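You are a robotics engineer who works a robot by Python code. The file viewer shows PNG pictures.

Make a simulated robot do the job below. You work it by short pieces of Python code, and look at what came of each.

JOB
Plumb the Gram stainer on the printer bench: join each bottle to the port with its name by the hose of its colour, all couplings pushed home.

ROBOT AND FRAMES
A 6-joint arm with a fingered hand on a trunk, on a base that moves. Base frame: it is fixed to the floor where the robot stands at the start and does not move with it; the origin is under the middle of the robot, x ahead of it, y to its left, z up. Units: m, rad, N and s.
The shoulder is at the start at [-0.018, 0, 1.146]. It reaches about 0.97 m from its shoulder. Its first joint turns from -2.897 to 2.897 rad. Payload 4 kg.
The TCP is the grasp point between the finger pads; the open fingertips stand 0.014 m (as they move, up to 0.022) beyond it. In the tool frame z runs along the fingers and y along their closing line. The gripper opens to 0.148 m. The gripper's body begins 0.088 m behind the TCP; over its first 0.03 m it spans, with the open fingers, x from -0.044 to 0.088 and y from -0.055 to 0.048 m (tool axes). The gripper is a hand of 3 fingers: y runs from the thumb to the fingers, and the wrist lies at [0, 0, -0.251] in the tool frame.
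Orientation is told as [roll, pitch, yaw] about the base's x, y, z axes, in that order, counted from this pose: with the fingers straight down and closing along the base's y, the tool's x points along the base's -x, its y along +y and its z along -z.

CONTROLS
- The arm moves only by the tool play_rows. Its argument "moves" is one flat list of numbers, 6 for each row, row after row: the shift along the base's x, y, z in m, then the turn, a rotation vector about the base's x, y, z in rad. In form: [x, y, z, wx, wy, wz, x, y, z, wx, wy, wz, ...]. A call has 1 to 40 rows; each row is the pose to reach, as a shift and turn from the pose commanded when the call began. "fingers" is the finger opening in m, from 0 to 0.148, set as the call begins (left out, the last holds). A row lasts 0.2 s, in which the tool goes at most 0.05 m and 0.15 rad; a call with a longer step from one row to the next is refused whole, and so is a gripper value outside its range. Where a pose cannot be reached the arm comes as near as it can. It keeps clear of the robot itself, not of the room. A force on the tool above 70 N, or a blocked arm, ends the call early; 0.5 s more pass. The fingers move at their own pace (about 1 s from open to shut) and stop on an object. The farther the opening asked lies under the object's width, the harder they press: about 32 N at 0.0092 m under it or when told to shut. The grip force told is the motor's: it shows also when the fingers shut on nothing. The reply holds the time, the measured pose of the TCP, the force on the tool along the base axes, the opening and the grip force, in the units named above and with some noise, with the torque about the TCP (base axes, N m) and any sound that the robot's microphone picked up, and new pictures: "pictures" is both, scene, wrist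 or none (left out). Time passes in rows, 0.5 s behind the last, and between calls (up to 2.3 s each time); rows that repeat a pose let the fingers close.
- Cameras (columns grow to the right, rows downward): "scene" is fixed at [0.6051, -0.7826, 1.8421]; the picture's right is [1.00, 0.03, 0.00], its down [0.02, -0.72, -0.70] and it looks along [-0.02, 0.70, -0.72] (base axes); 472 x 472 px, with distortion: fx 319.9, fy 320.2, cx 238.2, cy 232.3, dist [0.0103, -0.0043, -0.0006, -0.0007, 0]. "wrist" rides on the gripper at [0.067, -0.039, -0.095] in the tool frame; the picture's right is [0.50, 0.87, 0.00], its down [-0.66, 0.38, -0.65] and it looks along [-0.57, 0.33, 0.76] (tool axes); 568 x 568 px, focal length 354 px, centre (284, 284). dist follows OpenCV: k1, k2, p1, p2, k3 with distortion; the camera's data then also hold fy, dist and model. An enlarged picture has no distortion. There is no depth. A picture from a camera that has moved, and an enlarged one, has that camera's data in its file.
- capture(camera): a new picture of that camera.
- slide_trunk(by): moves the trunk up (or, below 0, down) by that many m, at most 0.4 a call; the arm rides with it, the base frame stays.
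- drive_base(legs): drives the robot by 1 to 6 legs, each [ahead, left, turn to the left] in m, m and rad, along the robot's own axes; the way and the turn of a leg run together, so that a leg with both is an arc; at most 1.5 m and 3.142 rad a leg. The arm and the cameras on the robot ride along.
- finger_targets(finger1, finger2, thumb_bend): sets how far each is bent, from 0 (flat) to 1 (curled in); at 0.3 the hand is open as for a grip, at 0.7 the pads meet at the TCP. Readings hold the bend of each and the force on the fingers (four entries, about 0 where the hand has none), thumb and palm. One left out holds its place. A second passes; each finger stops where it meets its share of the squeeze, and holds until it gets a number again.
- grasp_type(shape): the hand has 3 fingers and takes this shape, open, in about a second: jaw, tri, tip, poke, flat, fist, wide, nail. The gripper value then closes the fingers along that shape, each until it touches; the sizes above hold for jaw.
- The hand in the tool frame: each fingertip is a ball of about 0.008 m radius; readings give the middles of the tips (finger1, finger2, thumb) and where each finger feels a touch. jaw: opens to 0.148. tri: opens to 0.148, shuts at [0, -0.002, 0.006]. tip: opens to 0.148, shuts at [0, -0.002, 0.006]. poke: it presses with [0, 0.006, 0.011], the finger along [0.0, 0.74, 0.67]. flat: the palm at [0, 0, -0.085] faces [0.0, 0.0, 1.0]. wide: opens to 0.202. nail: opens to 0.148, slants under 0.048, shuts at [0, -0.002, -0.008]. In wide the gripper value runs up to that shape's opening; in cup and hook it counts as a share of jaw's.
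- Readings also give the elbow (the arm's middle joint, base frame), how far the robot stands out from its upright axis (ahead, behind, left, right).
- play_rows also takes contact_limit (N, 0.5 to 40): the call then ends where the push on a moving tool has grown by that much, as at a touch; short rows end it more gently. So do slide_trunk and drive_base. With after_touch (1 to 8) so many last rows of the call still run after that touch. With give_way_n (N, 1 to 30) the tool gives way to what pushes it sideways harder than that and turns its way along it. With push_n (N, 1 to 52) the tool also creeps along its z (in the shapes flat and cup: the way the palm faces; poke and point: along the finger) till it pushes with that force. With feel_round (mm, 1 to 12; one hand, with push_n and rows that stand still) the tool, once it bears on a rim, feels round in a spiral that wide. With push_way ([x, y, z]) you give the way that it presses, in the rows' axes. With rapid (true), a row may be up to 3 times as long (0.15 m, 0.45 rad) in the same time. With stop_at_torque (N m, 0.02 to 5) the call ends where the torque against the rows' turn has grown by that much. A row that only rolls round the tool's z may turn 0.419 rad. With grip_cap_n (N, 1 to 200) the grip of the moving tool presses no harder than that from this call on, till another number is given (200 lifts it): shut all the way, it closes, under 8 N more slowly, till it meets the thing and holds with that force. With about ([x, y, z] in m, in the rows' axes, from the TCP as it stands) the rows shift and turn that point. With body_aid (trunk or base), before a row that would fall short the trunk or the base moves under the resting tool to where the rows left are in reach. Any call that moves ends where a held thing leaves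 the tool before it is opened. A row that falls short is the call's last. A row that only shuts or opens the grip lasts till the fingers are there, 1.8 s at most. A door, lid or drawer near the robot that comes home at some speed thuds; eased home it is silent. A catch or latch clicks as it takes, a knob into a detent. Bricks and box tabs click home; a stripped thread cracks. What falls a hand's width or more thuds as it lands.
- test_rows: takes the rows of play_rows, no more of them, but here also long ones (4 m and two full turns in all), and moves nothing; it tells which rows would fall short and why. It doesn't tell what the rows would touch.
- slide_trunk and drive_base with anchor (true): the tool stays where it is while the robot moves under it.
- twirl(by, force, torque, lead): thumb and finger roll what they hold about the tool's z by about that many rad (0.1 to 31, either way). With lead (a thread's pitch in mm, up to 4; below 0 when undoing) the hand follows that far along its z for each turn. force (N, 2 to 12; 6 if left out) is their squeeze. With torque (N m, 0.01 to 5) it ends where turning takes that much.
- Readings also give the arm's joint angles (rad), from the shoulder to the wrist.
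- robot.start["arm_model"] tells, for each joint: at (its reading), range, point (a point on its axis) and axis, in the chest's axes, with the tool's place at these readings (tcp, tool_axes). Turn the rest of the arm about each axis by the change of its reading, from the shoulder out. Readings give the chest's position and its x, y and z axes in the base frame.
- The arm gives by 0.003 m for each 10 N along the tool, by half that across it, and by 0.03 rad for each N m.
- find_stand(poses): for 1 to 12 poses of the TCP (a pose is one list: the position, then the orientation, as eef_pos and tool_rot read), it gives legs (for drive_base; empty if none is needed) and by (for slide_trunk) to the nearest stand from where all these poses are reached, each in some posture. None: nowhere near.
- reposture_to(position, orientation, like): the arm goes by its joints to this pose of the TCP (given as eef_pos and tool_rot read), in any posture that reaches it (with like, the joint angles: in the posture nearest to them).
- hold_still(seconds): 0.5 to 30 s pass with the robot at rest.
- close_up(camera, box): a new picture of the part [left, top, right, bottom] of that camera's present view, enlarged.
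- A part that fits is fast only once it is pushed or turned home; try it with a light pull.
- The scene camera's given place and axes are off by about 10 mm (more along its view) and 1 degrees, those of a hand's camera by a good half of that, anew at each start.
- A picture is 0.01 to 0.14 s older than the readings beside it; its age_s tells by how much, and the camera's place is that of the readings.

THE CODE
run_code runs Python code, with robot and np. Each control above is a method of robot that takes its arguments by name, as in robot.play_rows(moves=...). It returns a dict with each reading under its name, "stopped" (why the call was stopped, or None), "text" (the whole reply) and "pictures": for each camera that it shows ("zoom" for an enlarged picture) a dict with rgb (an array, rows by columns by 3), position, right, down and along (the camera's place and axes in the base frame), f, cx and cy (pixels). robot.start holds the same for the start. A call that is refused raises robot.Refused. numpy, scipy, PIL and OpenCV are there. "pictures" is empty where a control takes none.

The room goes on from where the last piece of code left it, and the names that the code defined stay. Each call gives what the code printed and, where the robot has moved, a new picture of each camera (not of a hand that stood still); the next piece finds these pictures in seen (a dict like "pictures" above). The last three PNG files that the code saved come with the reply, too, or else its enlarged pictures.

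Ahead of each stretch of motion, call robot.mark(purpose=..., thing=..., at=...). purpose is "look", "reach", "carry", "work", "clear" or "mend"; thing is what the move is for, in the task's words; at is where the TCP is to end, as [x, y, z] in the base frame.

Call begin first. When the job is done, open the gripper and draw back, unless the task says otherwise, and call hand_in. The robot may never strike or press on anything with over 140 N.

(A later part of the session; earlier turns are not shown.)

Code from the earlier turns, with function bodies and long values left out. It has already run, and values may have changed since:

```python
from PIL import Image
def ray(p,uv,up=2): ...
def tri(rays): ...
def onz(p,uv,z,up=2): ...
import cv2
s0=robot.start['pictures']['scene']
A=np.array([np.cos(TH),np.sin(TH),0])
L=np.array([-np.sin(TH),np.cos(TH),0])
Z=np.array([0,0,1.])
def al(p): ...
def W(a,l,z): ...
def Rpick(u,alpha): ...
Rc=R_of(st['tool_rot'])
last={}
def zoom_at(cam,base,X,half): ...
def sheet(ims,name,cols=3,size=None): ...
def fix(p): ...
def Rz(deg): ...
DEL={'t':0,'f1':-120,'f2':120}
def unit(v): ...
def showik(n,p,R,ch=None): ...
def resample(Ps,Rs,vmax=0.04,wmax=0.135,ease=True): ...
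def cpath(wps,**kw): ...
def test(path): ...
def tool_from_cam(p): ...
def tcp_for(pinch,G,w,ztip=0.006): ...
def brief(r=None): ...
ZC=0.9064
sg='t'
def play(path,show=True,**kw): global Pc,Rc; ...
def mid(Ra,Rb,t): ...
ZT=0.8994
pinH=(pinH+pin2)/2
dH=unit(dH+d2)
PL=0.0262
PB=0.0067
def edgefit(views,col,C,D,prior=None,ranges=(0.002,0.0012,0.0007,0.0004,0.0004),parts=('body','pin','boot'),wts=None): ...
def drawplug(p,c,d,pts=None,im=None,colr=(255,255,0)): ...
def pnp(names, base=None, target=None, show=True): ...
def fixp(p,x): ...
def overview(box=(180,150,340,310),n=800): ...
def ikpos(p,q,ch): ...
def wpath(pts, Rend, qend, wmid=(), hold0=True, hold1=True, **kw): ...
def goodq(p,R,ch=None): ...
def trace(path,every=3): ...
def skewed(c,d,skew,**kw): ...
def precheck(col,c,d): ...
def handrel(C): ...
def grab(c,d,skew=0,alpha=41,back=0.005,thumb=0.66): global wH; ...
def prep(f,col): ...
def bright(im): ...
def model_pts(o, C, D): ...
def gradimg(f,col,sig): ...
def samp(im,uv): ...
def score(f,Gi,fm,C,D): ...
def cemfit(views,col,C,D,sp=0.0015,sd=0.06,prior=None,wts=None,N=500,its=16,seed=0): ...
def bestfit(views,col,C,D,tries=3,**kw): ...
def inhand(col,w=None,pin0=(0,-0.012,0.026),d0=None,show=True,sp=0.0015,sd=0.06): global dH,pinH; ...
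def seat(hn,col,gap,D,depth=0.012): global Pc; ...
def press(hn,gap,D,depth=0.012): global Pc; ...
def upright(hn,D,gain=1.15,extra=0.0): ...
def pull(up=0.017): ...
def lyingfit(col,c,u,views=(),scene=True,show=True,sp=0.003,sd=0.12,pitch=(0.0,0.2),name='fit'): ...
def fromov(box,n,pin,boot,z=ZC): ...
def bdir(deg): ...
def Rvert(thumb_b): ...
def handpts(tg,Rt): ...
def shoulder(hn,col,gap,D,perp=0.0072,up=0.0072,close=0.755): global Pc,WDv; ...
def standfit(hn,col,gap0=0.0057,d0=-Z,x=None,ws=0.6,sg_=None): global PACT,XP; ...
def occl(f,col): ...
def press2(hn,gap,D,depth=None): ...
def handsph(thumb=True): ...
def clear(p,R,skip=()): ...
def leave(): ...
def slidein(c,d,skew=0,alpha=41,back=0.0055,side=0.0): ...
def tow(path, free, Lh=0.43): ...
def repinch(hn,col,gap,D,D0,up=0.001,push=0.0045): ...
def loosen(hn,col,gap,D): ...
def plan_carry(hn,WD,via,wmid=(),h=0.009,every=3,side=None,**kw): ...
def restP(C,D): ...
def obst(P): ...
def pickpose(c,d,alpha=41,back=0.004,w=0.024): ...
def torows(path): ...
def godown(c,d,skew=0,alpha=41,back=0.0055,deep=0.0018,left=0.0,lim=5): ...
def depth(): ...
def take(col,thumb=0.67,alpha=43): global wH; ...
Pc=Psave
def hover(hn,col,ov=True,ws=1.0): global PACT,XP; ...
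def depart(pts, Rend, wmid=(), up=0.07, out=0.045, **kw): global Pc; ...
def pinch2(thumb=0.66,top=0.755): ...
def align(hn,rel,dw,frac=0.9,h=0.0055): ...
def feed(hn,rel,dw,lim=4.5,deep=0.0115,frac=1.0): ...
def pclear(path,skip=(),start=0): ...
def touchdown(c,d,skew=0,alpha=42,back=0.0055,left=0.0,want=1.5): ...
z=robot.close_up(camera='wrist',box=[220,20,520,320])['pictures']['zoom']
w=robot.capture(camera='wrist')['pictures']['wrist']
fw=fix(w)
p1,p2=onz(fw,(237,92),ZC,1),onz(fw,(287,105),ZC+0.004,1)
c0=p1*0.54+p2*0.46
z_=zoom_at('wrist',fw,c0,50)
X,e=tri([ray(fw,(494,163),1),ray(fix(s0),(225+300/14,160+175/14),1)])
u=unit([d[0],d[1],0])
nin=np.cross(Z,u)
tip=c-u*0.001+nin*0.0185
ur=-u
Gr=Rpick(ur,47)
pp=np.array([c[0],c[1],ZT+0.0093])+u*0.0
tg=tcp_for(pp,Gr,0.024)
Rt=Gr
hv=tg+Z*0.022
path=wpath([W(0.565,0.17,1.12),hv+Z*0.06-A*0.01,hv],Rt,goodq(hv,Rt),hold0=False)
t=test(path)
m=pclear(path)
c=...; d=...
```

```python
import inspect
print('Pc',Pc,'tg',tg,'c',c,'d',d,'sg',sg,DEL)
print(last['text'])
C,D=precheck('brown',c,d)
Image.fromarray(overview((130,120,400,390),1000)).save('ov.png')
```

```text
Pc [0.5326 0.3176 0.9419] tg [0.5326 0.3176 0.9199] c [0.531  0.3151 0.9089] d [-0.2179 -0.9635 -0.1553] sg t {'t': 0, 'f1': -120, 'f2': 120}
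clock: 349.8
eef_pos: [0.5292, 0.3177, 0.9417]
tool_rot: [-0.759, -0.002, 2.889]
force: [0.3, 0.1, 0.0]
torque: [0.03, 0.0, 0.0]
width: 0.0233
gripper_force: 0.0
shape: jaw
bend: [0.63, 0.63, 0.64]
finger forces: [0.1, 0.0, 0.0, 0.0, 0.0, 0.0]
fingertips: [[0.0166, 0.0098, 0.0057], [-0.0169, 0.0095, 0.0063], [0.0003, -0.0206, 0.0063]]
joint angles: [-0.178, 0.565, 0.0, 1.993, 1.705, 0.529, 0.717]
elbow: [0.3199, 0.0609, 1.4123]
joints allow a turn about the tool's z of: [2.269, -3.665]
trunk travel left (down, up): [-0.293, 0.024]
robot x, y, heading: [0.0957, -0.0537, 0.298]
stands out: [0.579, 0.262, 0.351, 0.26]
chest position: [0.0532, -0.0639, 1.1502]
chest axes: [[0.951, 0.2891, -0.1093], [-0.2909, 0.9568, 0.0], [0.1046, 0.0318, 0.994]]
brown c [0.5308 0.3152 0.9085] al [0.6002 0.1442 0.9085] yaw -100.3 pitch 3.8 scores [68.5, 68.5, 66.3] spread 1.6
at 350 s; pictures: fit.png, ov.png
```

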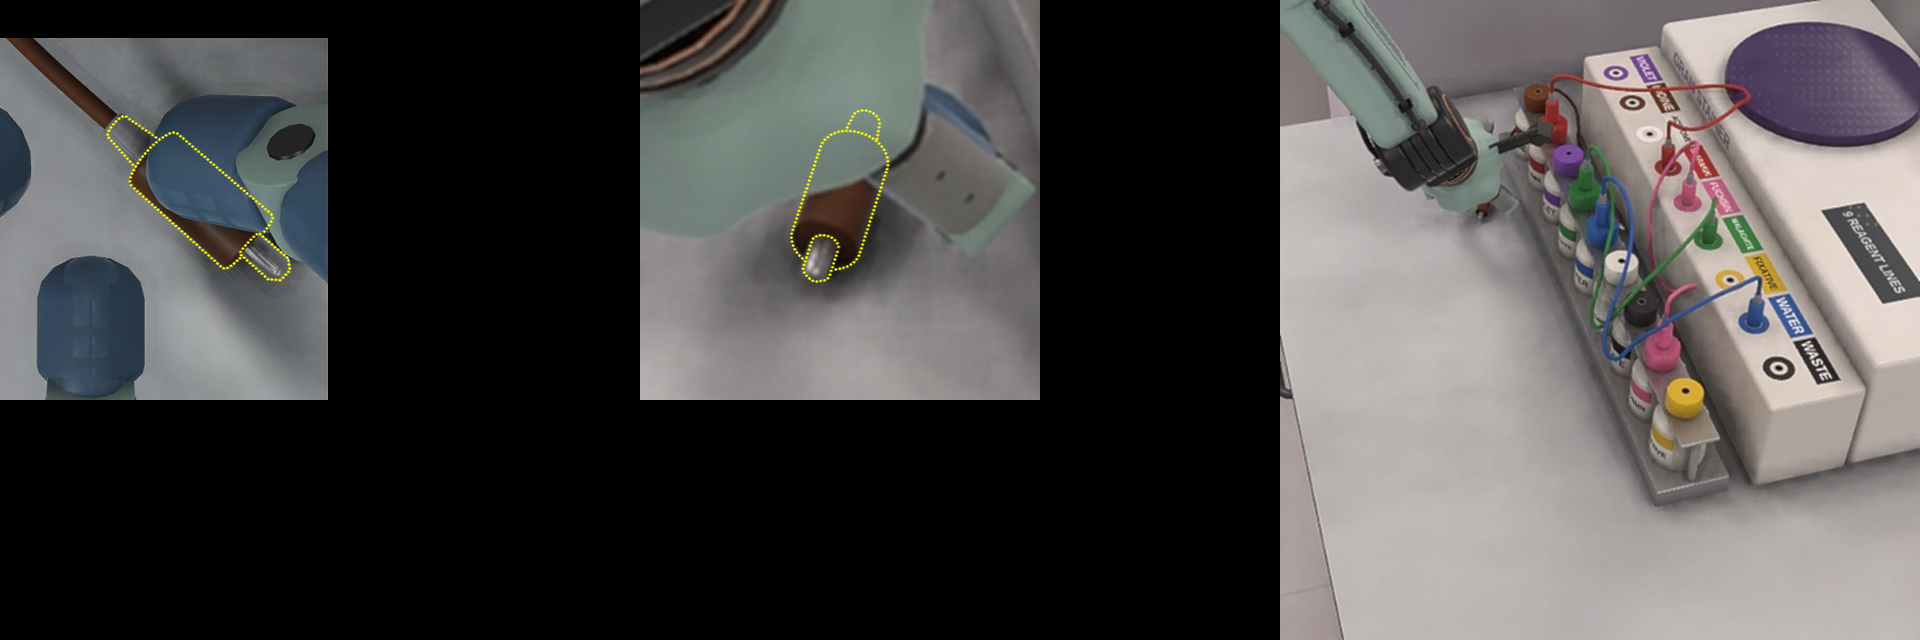

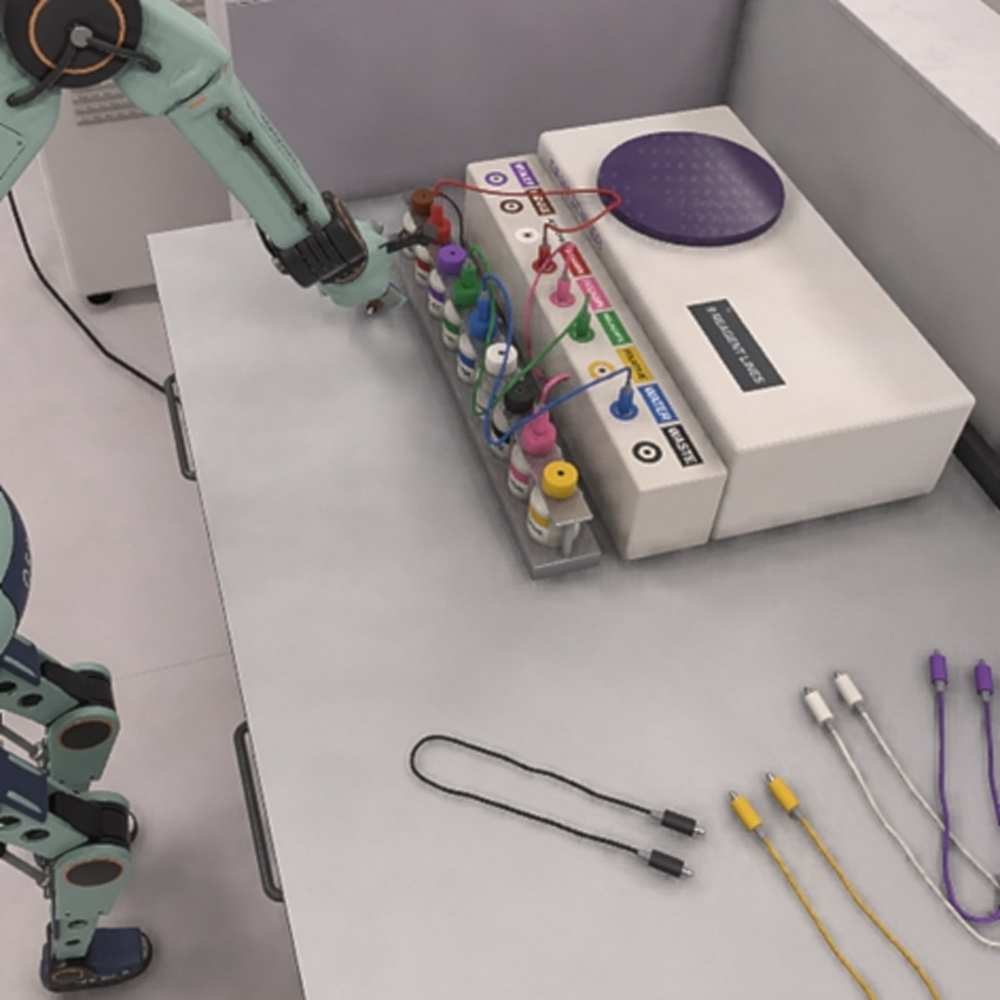

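```python
c=C.copy(); d=unit(0.5*(d+D))
def touch_at(pinch_xy,G,R,want=1.5,z0=ZT):
    ch_=handrel(np.array([pinch_xy[0],pinch_xy[1],0.9]))
    tg=tcp_for(np.array([ch_[0],ch_[1],z0+0.0093]),G,0.024)
    tg[2]+=Pc[2]-0.0008-0.5*(last['eef_pos'][2]+tool_from_cam(robot.capture(camera='wrist')['pictures']['wrist'])[0][2]+0.0005)-0.0022
    print('down by',np.round((tg-Pc)*1000,1))
    r=play(cpath([(tg+Z*0.015,R),(tg,R)],vmax=0.006),contact_limit=4.5); print(' ff',r['finger forces'],'left',np.round((tg-Pc)*1000,1))
    for k in range(2):
        f=np.mean(last['finger forces'][:2])
        if abs(f-want)<0.45 or (r['stopped'] and Pc[2]-tg[2]>0.004): break
        r=play([(Pc-Z*np.clip((want-f)*0.0014,-0.002,0.002),Rc)],show=False); print(' preload',r['finger forces'][:2],r['force'])
robot.mark(purpose='mend',thing='brown hose plug',at=tg.tolist())
touch_at(c[:2],Rc.copy(),Rc.copy())
brief()
C,D=precheck('brown',c,d)
```

```text
cmd-cam [ 3.4  0.7 -0.3] cmd-eef [ 3.4 -0.1  0.2]
down by [  2.4   1.3 -25.3]
t 351.8 stop stopped in row 6: the force on the tool changed by as much as was asked; the commanded pose now lies on the row's line, as far along as the tool got pos [0.5333 0.3185 0.9199] al [0.6036 0.1466 0.9199] rpy [-0.759, -0.001, 2.889] F [0.1, 0.2, 2.0] w 0.0242 gf 0.1
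 ff [1.4, 0.7, 0.0, 0.0, 0.1, 0.0] left [ 1.6  0.5 -3.3]
 preload [2.1, 1.9] [-0.6, -1.5, 3.4]
 preload [1.3, 2.6] [0.2, -0.3, 4.9]
 bend [0.64, 0.64, 0.64] ff [1.3, 2.6, 0.1, 0.0, 0.0, 0.0] tq [-0.04, -0.02, -0.02] 
 tips(grip) [[0.0173, 0.0106, 0.005], [-0.0169, 0.0105, 0.0062], [0.0003, -0.0206, 0.0063]]
 touch(grip) [[0.0141, 0.0132, 0.0145], [-0.0127, 0.0126, 0.0154], None]
brown c [0.5324 0.3152 0.9089] al [0.6018 0.1437 0.9089] yaw -102.9 pitch 9.4 scores [55.7, 55.7, 55.7] spread 0.0
at 353 s; pictures: scene, wrist, fit.png
```

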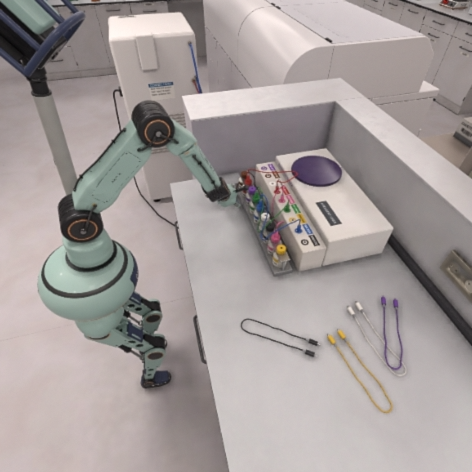

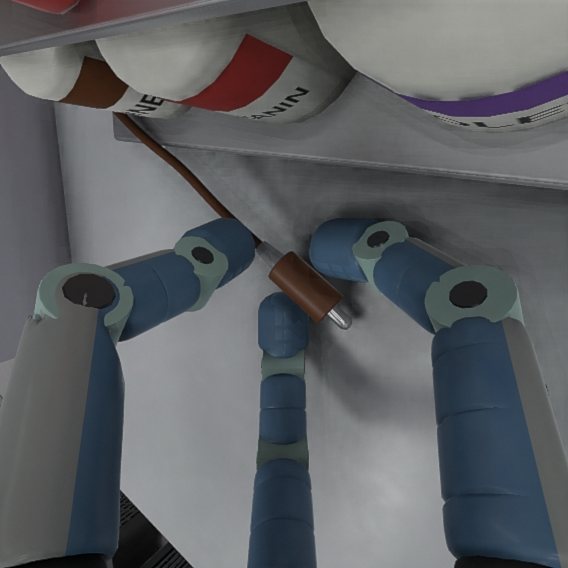

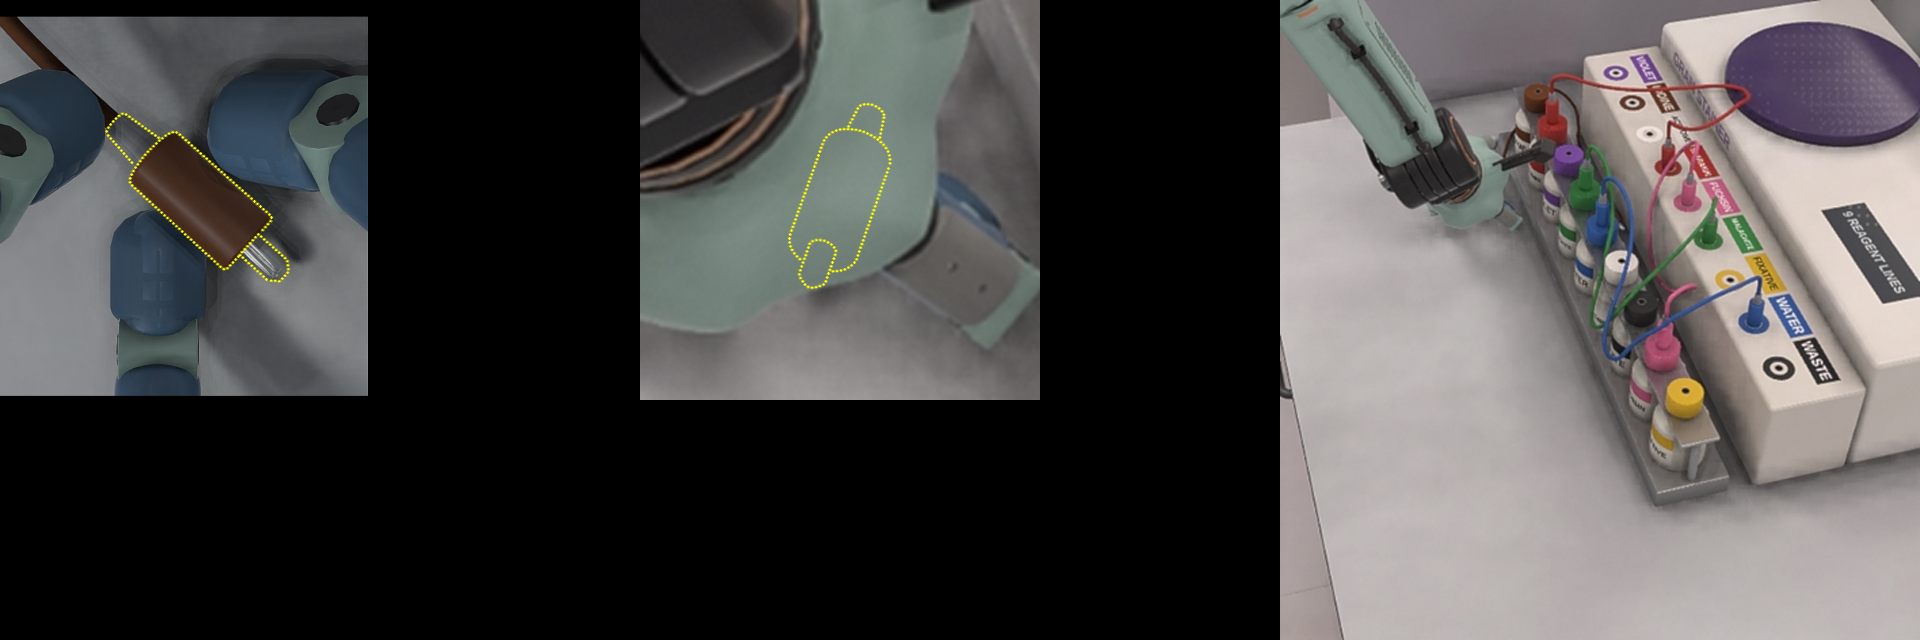

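```python
w_=robot.close_up(camera='wrist',box=[194,190,394,390])['pictures']['zoom']
ok=pinch2(0.64); print(ok)
wH=robot.close_up(camera='wrist',box=[194,190,394,390])['pictures']['zoom']
dr=Rc.T@d; pinr=Rc.T@(c+d*(PL/2+PB)-np.array(last['eef_pos'])); print(dr,pinr)
im=inhand('brown',w=wH,pin0=pinr,d0=dr,show=False); depth()
sheet([w_['rgb'],wH['rgb'],im],'fit',3,400)
```

```text
step 1 [2.3, 2.5] [0.0145, -0.0129]
t 355.5 stop None pos [0.534  0.319  0.9191] al [0.6044 0.1468 0.9191] rpy [-0.758, 0.0, 2.888] F [-0.7, 0.5, 0.1] w 0.0119 gf 6.2
 bend [0.67, 0.67, 0.64] ff [6.4, 6.4, 0.1, 0.1, 0.0, 0.0] tq [0.02, 0.0, 0.0] 
 tips(grip) [[0.013, 0.0042, 0.0063], [-0.0123, 0.0023, 0.0069], [0.0001, -0.0189, 0.006]]
 touch(grip) [[0.0077, 0.0045, 0.0059], [-0.005, 0.0041, 0.0062], None]
  ['mean force: [-0.28, -0.45, 1.2]']
True
[ 0.0517  0.7962 -0.6028] [-0.0012  0.0263 -0.0073]
in hand: pin [ 0.0006  0.022  -0.0055] d [ 0.0207  0.8199 -0.5721] alpha -124.9 scores [46.8, 46.8, 46.8] spread 0.0
tips above the axis (mm) [-0.5 -1.1] from the rear [11.8  9.4]
at 356 s; pictures: scene, wrist, fit.png
```

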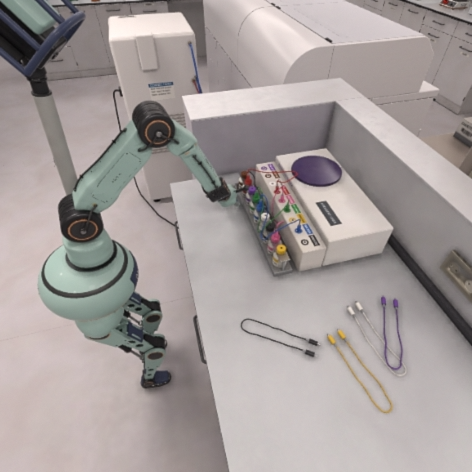

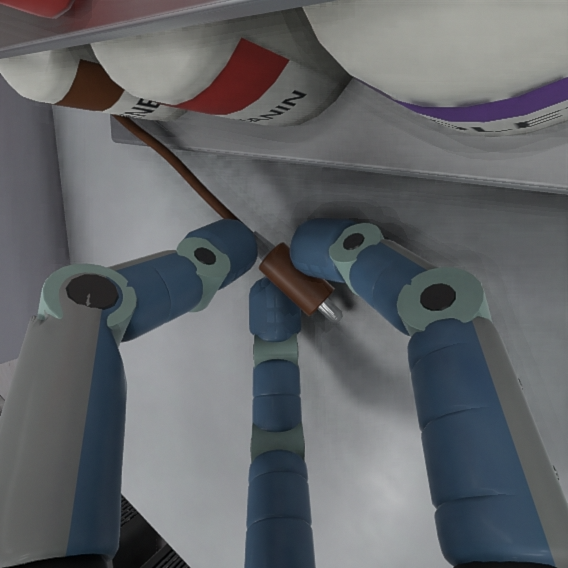

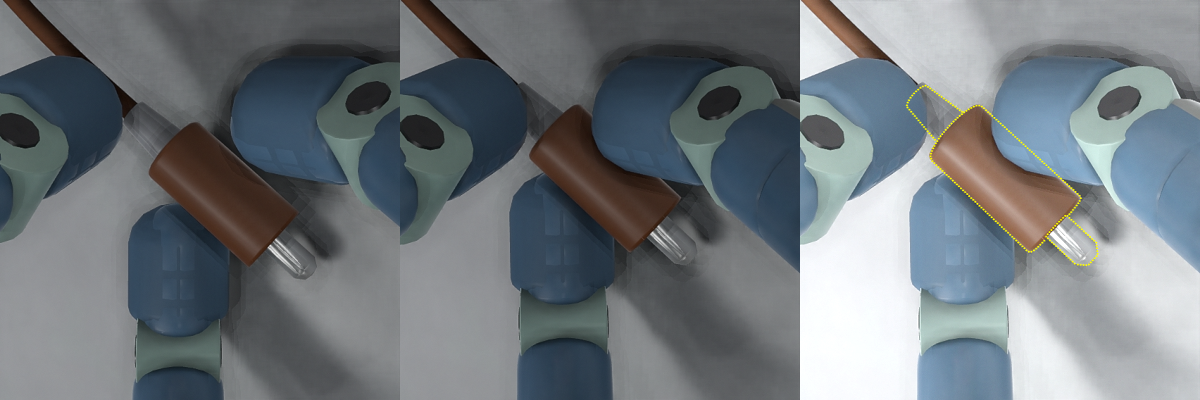

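```python
def Rrev(yaw,alpha): return Rpick(Rz(yaw)@L,alpha)
u0=unit([-Rc[0,2],-Rc[1,2],0]); print('finger heading rel L',np.degrees(np.arctan2(-u0@-A,-u0@L)))
R1=Rrev(-35,55); R2=Rrev(-45,65); R3=Rrev(-45,72)
wps=[(Pc+Z*0.02,Rc),(W(0.595,0.21,0.995),R1),(W(0.63,0.275,1.06),R2),(W(0.685,0.275,1.15),R3)]
path=cpath(wps,vmax=0.03)
trace(path,2); test(path); pclear(path,start=2)
sheet([overview(n=640)],'fit',1)
```

```text
finger heading rel L -31.612089471641053
0 [0.603 0.15  0.933] wr [0.51 0.   1.12] [-0.18  0.59  1.98  1.73  0.52  0.7 ] 
2 [0.599 0.186 0.974] wr [0.51 0.06 1.17] [-0.3   0.5   1.94  1.4   0.38  1.16] 
4 [0.605 0.227 1.012] wr [0.52 0.12 1.22] [-0.42  0.46  1.8   0.7   0.35  2.02] 
6 [0.626 0.259 1.051] wr [0.55 0.17 1.28] [-0.5   0.5   1.57  0.21  0.55  2.64] 
8 [0.653 0.272 1.098] wr [0.59 0.2  1.33] [-0.51  0.56  1.28  0.08  0.83  2.8 ] 
10 [0.68  0.275 1.142] wr [0.62 0.22 1.38] [-0.51  0.67  0.95  0.04  1.12  2.84] 
11 [0.685 0.275 1.15 ] wr [0.63 0.22 1.39] [-0.51  0.7   0.87  0.04  1.18  2.84] 
12 rows: every row is in reach
least room [((32, 'plate', [0.06, 0.03, -0.04]), 2), ((35, 'plate', [0.03, 0.02, -0.01]), 3), ((36, 'b_brown_cap', [0.03, 0.02, -0.0]), 5)]
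at 356 s; pictures: scene, wrist, fit.png
```

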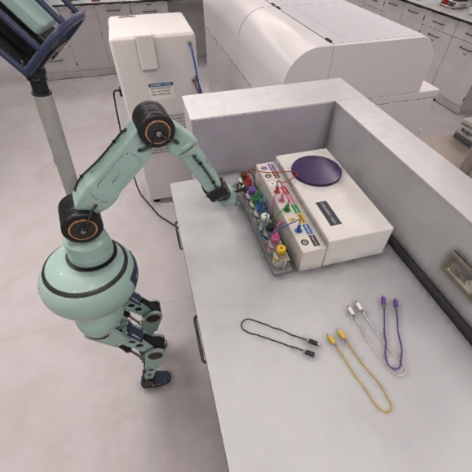

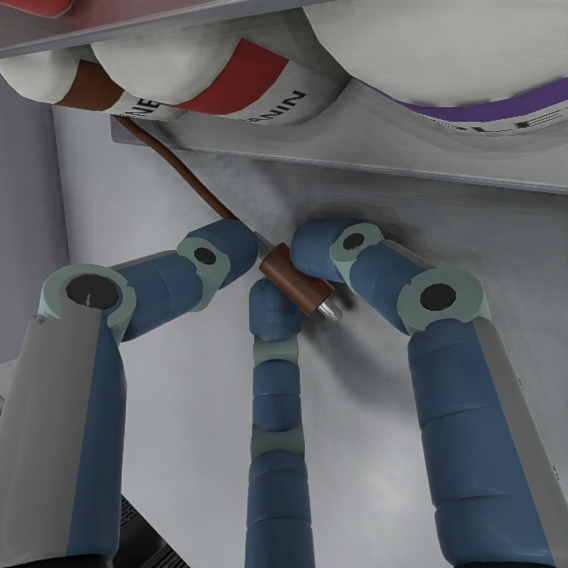

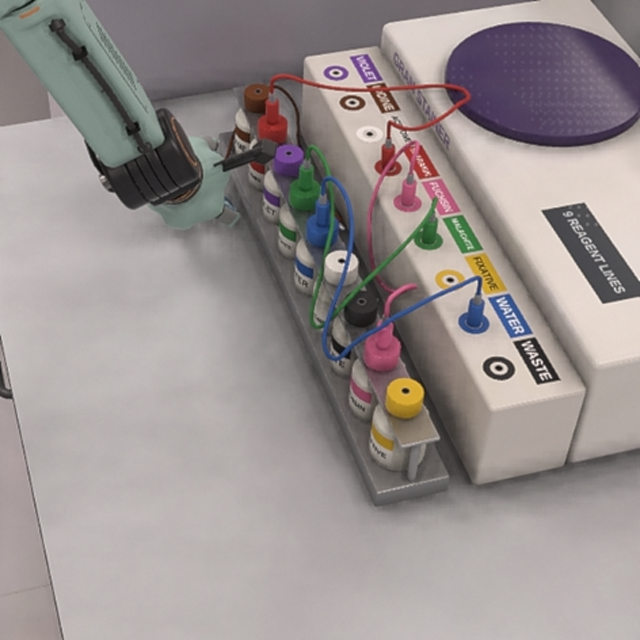

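```python
R1=Rrev(-36,50); R2=Rrev(-45,54); R3=Rrev(-50,55)
wps=[(Pc+Z*0.02,Rc),(W(0.592,0.21,0.995),R1),(W(0.625,0.28,1.06),R2),(W(0.685,0.28,1.15),R3)]
path=cpath(wps,vmax=0.024)
trace(path,2); t=test(path); m=pclear(path,start=2)
if 'every row' in t and m>15:
    robot.mark(purpose='mend',thing='brown hose',at=path[-1][0].tolist())
    r=play(path); brief()
w=robot.capture(camera='wrist')['pictures']['wrist']
sheet([overview((170,130,290,250),800),cv2.resize(bright(w['rgb']),(800,800))],'fit',2)
```

```text
0 [0.603 0.149 0.932] wr [0.51 0.   1.11] [-0.18  0.6   1.98  1.74  0.53  0.68] 
2 [0.598 0.179 0.968] wr [0.5  0.04 1.16] [-0.27  0.51  1.98  1.65  0.43  0.88] 
4 [0.598 0.214 0.999] wr [0.5  0.09 1.19] [-0.36  0.46  1.94  1.44  0.32  1.23] 
6 [0.61  0.248 1.03 ] wr [0.51 0.13 1.23] [-0.45  0.44  1.83  0.92  0.27  1.88] 
8 [0.631 0.269 1.067] wr [0.53 0.16 1.27] [-0.5   0.45  1.68  0.43  0.34  2.46] 
10 [0.656 0.278 1.106] wr [0.55 0.18 1.31] [-0.51  0.46  1.52  0.22  0.47  2.72] 
12 [0.68  0.28  1.143] wr [0.57 0.19 1.35] [-0.5   0.49  1.36  0.13  0.6   2.83] 
13 [0.685 0.28  1.15 ] wr [0.57 0.19 1.36] [-0.5   0.49  1.33  0.12  0.63  2.84] 
14 rows: every row is in reach
least room [((33, 'plate', [0.06, 0.03, -0.04]), 2), ((37, 'plate', [0.05, 0.03, -0.03]), 3), ((38, 'plate', [0.03, 0.02, -0.01]), 4)]
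t 358.6 stop None pos [0.5718 0.4719 1.1495] al [0.6858 0.2817 1.1495] rpy [-0.611, -0.002, 2.569] F [-0.1, 0.2, 0.0] w 0.0119 gf 6.1
 bend [0.67, 0.67, 0.64] ff [6.4, 6.3, 0.0, 0.0, 0.0, 0.1] tq [-0.01, 0.03, 0.01] 
 tips(grip) [[0.0129, 0.0065, 0.0059], [-0.0123, 0.0023, 0.0069], [0.0001, -0.0189, 0.006]]
 touch(grip) [[0.0083, 0.0045, 0.0069], [-0.0053, 0.0048, 0.0064], None]
at 359 s; pictures: scene, wrist, fit.png
```

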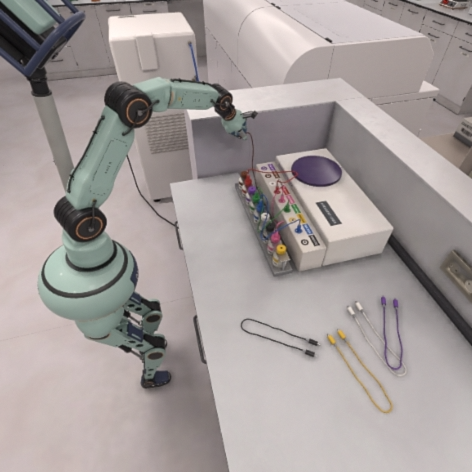

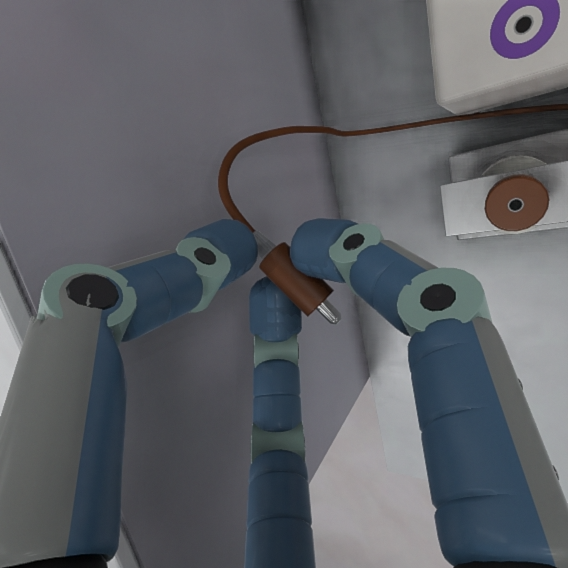

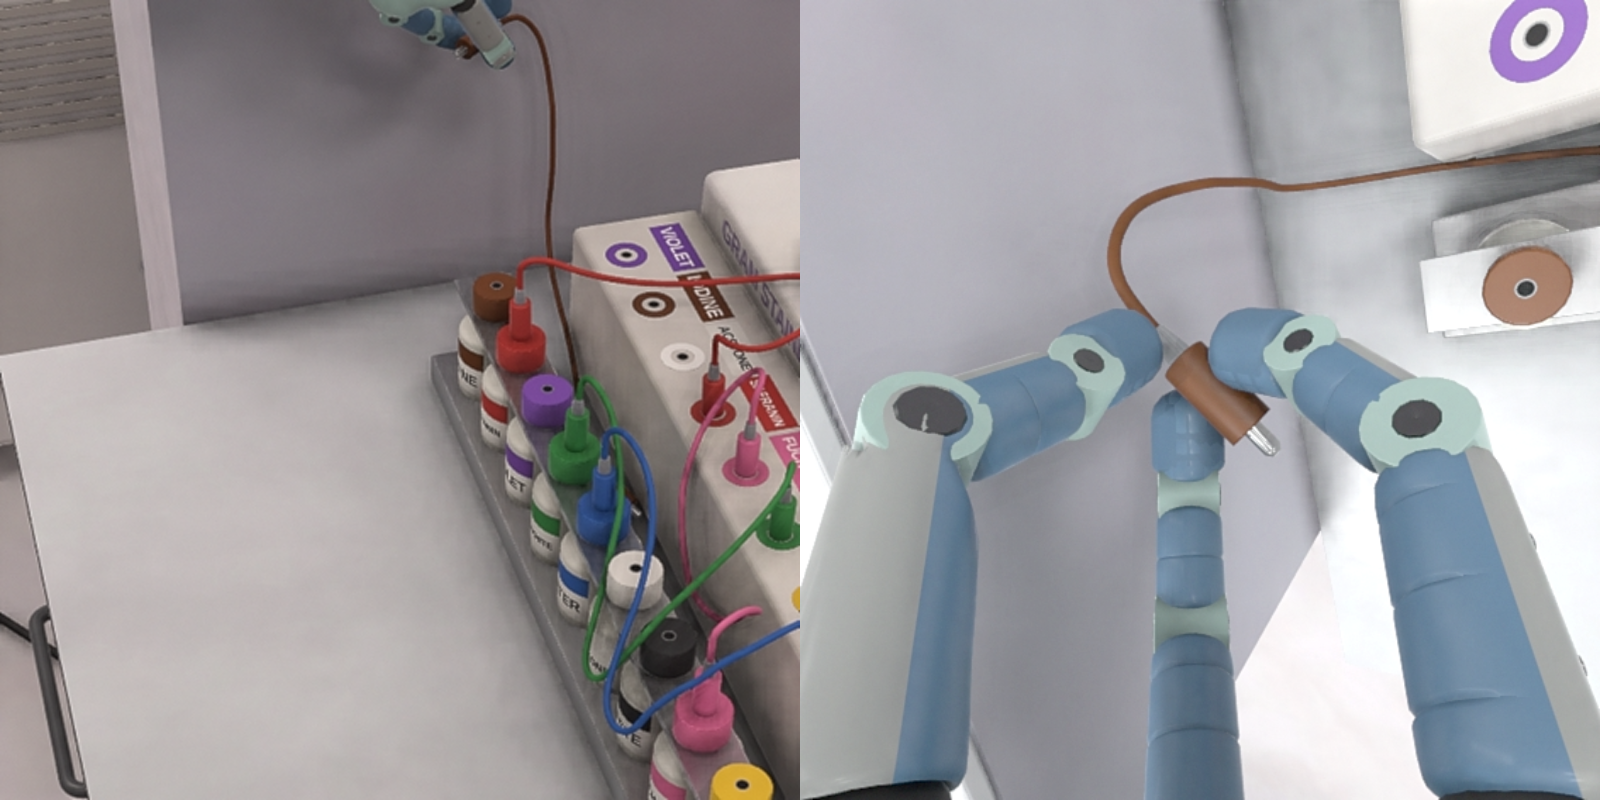

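```python
R4=Rrev(-48,46)
wps=[(W(0.675,0.282,1.24),mid(Rc,R4,0.4)),(W(0.672,0.275,1.385),R4)]
path=cpath(wps,vmax=0.03)
trace(path,2); t=test(path); m=pclear(path,start=0)
if 'every row' in t and m>15:
    robot.mark(purpose='mend',thing='brown hose',at=path[-1][0].tolist())
    r=play(path,contact_limit=2.5); brief()
w=robot.capture(camera='wrist')['pictures']['wrist']
sheet([overview((160,70,320,230),800),cv2.resize(bright(w['rgb']),(800,800))],'fit',2)
```

```text
0 [0.684 0.28  1.163] wr [0.57 0.19 1.37] [-0.5   0.48  1.32  0.12  0.64  2.85] 
2 [0.679 0.28  1.217] wr [0.56 0.18 1.42] [-0.51  0.42  1.27  0.13  0.71  2.85] 
4 [0.676 0.279 1.271] wr [0.55 0.17 1.46] [-0.51  0.38  1.2   0.13  0.8   2.85] 
6 [0.674 0.278 1.326] wr [0.55 0.17 1.51] [-0.51  0.36  1.09  0.14  0.89  2.85] 
8 [0.672 0.275 1.376] wr [0.54 0.16 1.56] [-0.51  0.37  0.95  0.15  0.99  2.85] 
9 [0.672 0.275 1.385] wr [0.54 0.16 1.57] [-0.5   0.37  0.92  0.15  1.01  2.86] 
10 rows: every row is in reach
least room [((61, 'wall', [0.0, -0.06, -0.04]), 0), ((62, 'wall', [0.0, -0.05, -0.03]), 1), ((63, 'wall', [0.0, -0.04, -0.01]), 2)]
t 368.9 stop None pos [0.561  0.4611 1.3843] al [0.6723 0.2746 1.3843] rpy [-0.762, 0.004, 2.604] F [0.5, -0.6, -0.5] w 0.012 gf 6.2
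 bend [0.67, 0.67, 0.64] ff [6.3, 6.3, 0.1, 0.0, 0.0, 0.0] tq [-0.01, 0.0, 0.01] 
 tips(grip) [[0.0129, 0.0065, 0.0059], [-0.0123, 0.0023, 0.0069], [0.0001, -0.0189, 0.006]]
 touch(grip) [[0.0086, 0.0036, 0.007], [-0.0065, 0.0037, 0.0069], None]
at 370 s; pictures: scene, wrist, fit.png
```

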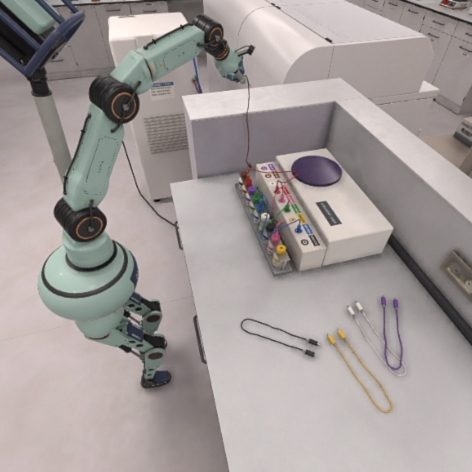

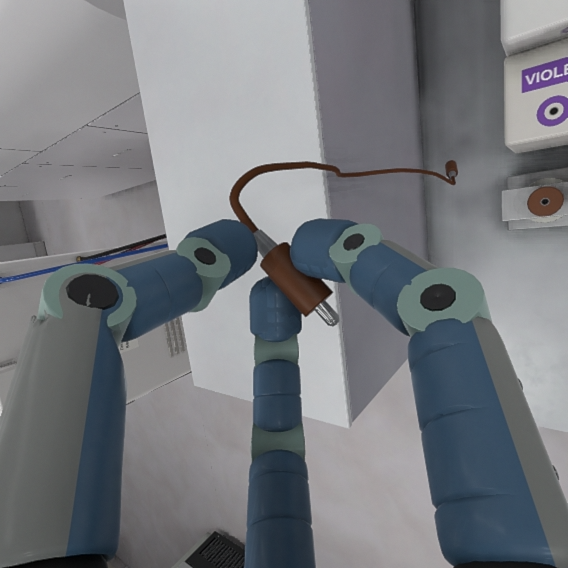

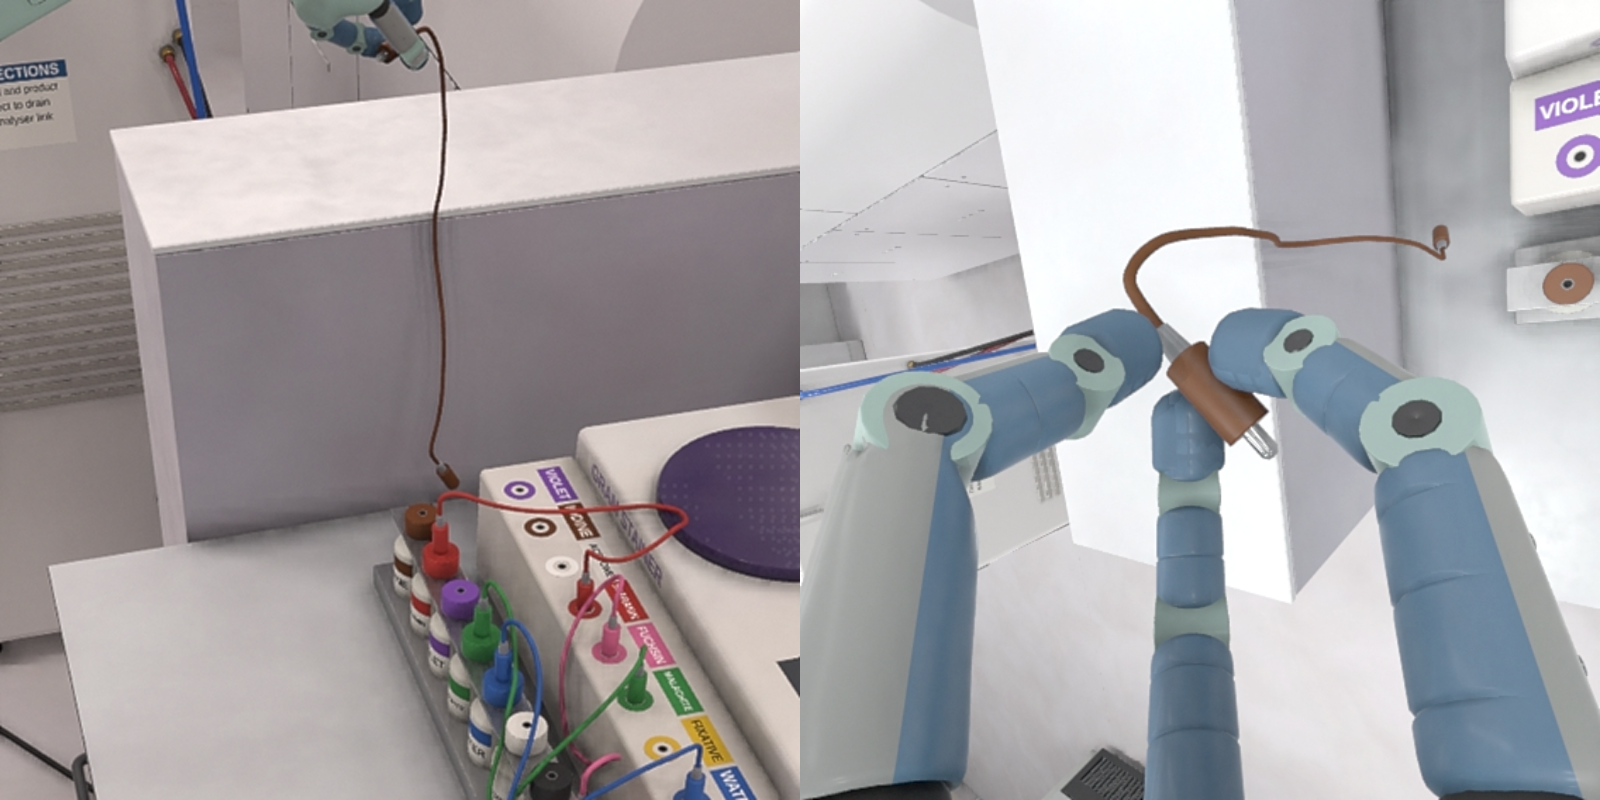

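```python
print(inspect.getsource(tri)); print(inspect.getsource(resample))
w=robot.capture(camera='wrist')['pictures']['wrist']
try:
    X=tri([(fix(s0),(250,165.2)),(fix(w),(451,170))]); print(X)
except Exception as e: print(e)
im=inhand('brown',pin0=pinH,d0=dH,show=False); depth()
Rs_=Rrev(-8,47)
ztcp=0.9225
wps=[(W(0.54,0.275,1.39),Rrev(-38,46)),(W(0.45,0.26,1.385),Rrev(-28,46)),(W(0.46,0.10,1.31),Rrev(-18,47)),(W(0.475,-0.12,1.16),Rs_),(W(0.485,-0.215,1.0),Rs_),(W(0.485,-0.225,0.935),Rs_)]
path=cpath(wps,vmax=0.04)
trace(path,2); t=test(path); m=pclear(path,start=0)
k0=min(i for i,(p,R) in enumerate(path) if p[2]<1.355); print(k0,al(path[k0][0]))
print([np.round(al(f),3).tolist() for f in tow(path[k0:],W(0.49,0.23,0.9))][::2])
sheet([im],'fit',1,400)
```

```text
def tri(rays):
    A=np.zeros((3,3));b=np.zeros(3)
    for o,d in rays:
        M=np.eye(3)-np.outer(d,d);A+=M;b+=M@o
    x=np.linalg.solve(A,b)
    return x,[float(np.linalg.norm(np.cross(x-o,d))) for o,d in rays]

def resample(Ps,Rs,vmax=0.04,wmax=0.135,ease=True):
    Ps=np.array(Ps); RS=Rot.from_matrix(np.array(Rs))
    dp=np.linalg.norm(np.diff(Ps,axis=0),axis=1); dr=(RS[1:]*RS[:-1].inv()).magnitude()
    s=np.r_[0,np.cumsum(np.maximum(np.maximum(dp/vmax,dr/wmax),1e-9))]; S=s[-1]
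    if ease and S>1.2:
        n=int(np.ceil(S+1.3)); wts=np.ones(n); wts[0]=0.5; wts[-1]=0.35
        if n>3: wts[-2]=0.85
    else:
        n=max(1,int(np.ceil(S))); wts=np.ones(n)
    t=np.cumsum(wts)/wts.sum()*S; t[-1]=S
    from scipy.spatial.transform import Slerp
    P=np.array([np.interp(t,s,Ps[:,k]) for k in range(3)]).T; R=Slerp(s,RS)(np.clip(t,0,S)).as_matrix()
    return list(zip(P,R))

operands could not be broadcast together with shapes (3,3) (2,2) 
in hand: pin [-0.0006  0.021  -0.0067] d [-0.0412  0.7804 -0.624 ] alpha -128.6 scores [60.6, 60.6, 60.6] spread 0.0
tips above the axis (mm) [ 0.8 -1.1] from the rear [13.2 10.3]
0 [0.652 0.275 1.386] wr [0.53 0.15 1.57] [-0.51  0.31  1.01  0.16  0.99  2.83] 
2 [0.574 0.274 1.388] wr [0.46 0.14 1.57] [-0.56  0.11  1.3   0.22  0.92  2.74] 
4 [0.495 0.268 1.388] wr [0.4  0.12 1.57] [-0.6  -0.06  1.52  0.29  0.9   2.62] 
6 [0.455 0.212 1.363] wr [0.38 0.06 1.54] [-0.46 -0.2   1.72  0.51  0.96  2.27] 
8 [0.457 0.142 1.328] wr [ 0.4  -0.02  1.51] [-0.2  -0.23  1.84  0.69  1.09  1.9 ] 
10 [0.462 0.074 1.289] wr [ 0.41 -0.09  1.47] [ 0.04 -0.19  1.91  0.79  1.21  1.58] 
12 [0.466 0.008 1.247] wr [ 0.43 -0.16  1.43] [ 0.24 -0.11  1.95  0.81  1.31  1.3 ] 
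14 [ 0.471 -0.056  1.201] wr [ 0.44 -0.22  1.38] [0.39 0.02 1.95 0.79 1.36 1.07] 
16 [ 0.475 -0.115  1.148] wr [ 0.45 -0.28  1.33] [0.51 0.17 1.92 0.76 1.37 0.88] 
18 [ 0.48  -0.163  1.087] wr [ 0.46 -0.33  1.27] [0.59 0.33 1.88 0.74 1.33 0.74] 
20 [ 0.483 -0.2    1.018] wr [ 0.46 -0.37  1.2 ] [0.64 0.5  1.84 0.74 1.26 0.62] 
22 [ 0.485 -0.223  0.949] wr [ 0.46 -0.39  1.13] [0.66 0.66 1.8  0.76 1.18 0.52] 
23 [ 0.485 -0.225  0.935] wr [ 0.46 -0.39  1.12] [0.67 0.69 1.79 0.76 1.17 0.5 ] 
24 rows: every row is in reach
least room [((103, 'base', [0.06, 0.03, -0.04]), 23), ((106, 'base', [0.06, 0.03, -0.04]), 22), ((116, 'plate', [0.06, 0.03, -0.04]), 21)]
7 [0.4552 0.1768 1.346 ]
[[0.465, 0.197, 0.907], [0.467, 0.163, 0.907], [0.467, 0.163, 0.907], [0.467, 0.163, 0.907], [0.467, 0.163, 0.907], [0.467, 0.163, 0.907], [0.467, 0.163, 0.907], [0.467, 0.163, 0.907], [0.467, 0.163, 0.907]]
at 371 s; pictures: scene, wrist, fit.png
```

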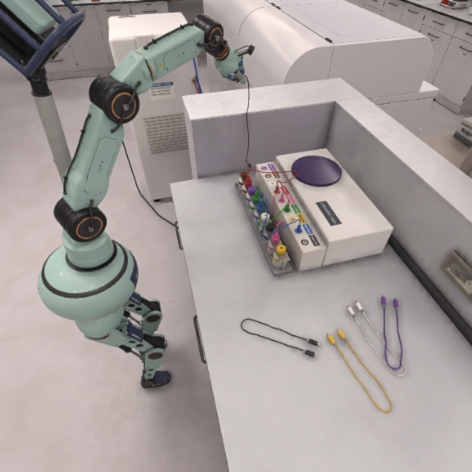

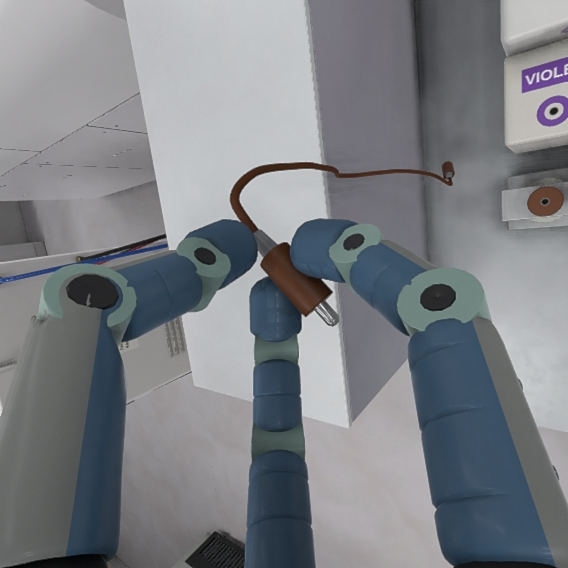

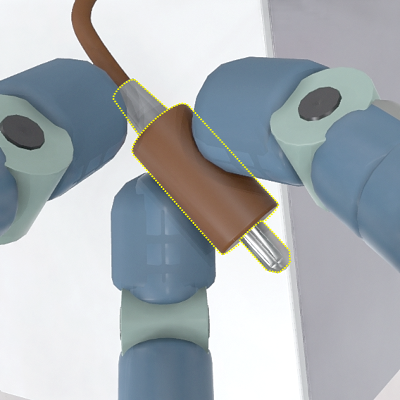

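```python
w=robot.capture(camera='wrist')['pictures']['wrist']
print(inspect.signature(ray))
wps=[(W(0.54,0.275,1.39),Rrev(-38,46)),(W(0.455,0.27,1.385),Rrev(-28,46)),(W(0.465,0.12,1.31),Rrev(-18,47)),(W(0.475,-0.11,1.17),Rs_),(W(0.485,-0.235,1.0),Rs_),(W(0.485,-0.245,0.932),Rs_)]
path=cpath(wps,vmax=0.035)
t=test(path); m=pclear(path,start=0)
if 'every row' in t and m>15:
    robot.mark(purpose='mend',thing='brown hose',at=path[-1][0].tolist())
    r=play(path); brief()
w=robot.capture(camera='wrist')['pictures']['wrist']
sheet([overview((160,160,340,340),900)],'fit',1)
```

```text
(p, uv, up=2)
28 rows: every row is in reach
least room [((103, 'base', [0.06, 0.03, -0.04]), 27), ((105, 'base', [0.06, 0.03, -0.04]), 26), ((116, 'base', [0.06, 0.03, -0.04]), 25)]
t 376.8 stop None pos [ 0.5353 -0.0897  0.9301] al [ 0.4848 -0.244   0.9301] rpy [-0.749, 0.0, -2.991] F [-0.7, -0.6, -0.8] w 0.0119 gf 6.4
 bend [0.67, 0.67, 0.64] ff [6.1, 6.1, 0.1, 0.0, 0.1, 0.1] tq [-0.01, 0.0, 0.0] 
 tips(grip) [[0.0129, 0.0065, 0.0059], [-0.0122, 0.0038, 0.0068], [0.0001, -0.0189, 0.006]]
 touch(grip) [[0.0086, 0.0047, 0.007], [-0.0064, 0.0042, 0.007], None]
at 377 s; pictures: scene, wrist, fit.png
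```

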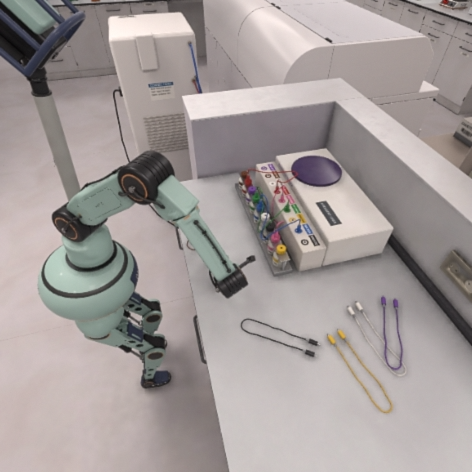

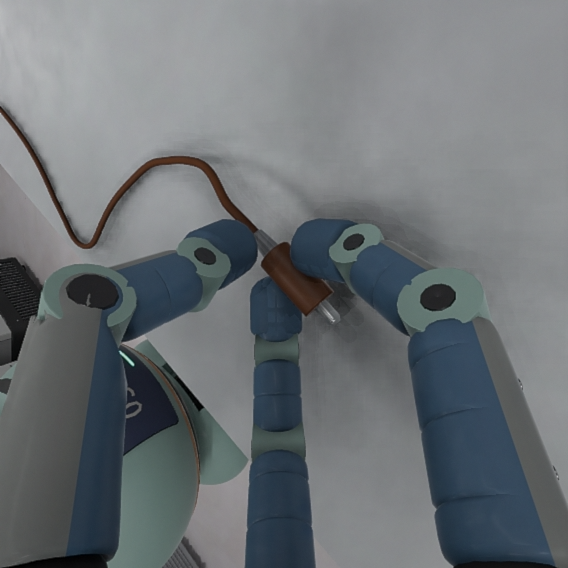

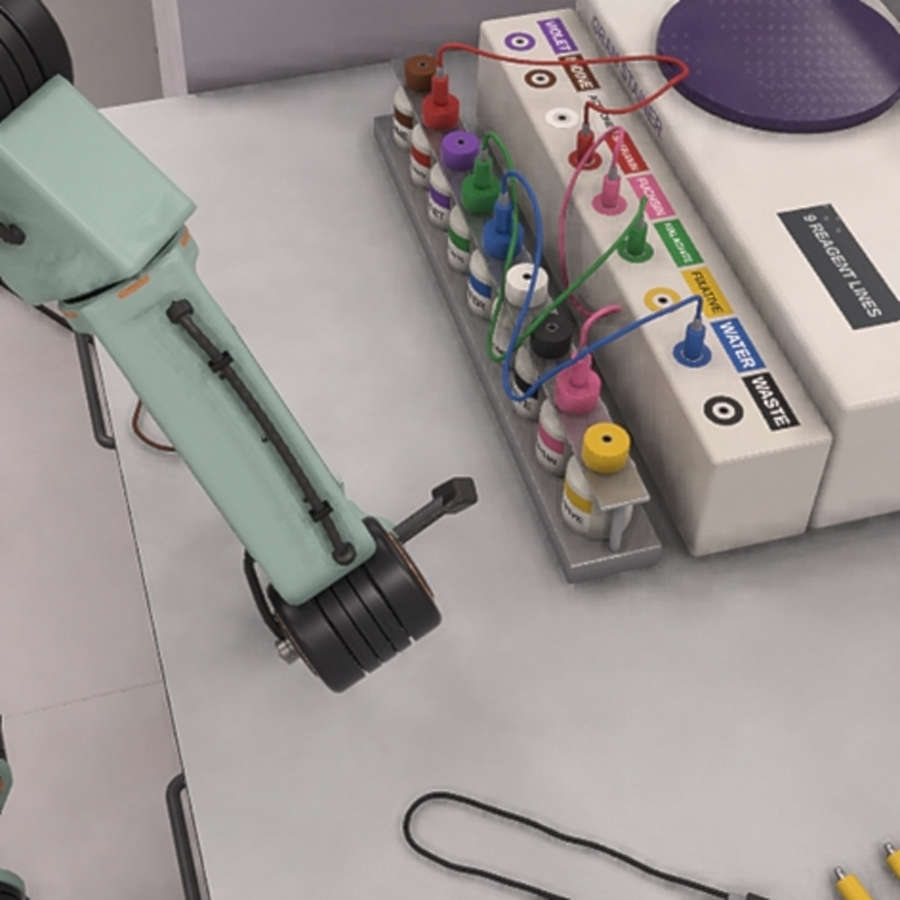

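```python
fw=fix(w)
for uv in [(255,230),(225,200),(200,160),(160,160),(125,190),(90,245),(65,215),(40,160),(0,108)]:
    print(uv,np.round(al(onz(fw,uv,0.903,1)),3))
sheet([overview((170,190,250,270),900)],'fit',1)
```

```text
(255, 230) [ 0.478 -0.208  0.903]
(225, 200) [ 0.48  -0.185  0.903]
(200, 160) [ 0.488 -0.162  0.903]
(160, 160) [ 0.473 -0.133  0.903]
(125, 190) [ 0.439 -0.109  0.903]
(90, 245) [ 0.377 -0.08   0.903]
(65, 215) [ 0.378 -0.042  0.903]
(40, 160) [0.4   0.002 0.903]
(0, 108) [0.407 0.077 0.903]
at 377 s; pictures: fit.png
```

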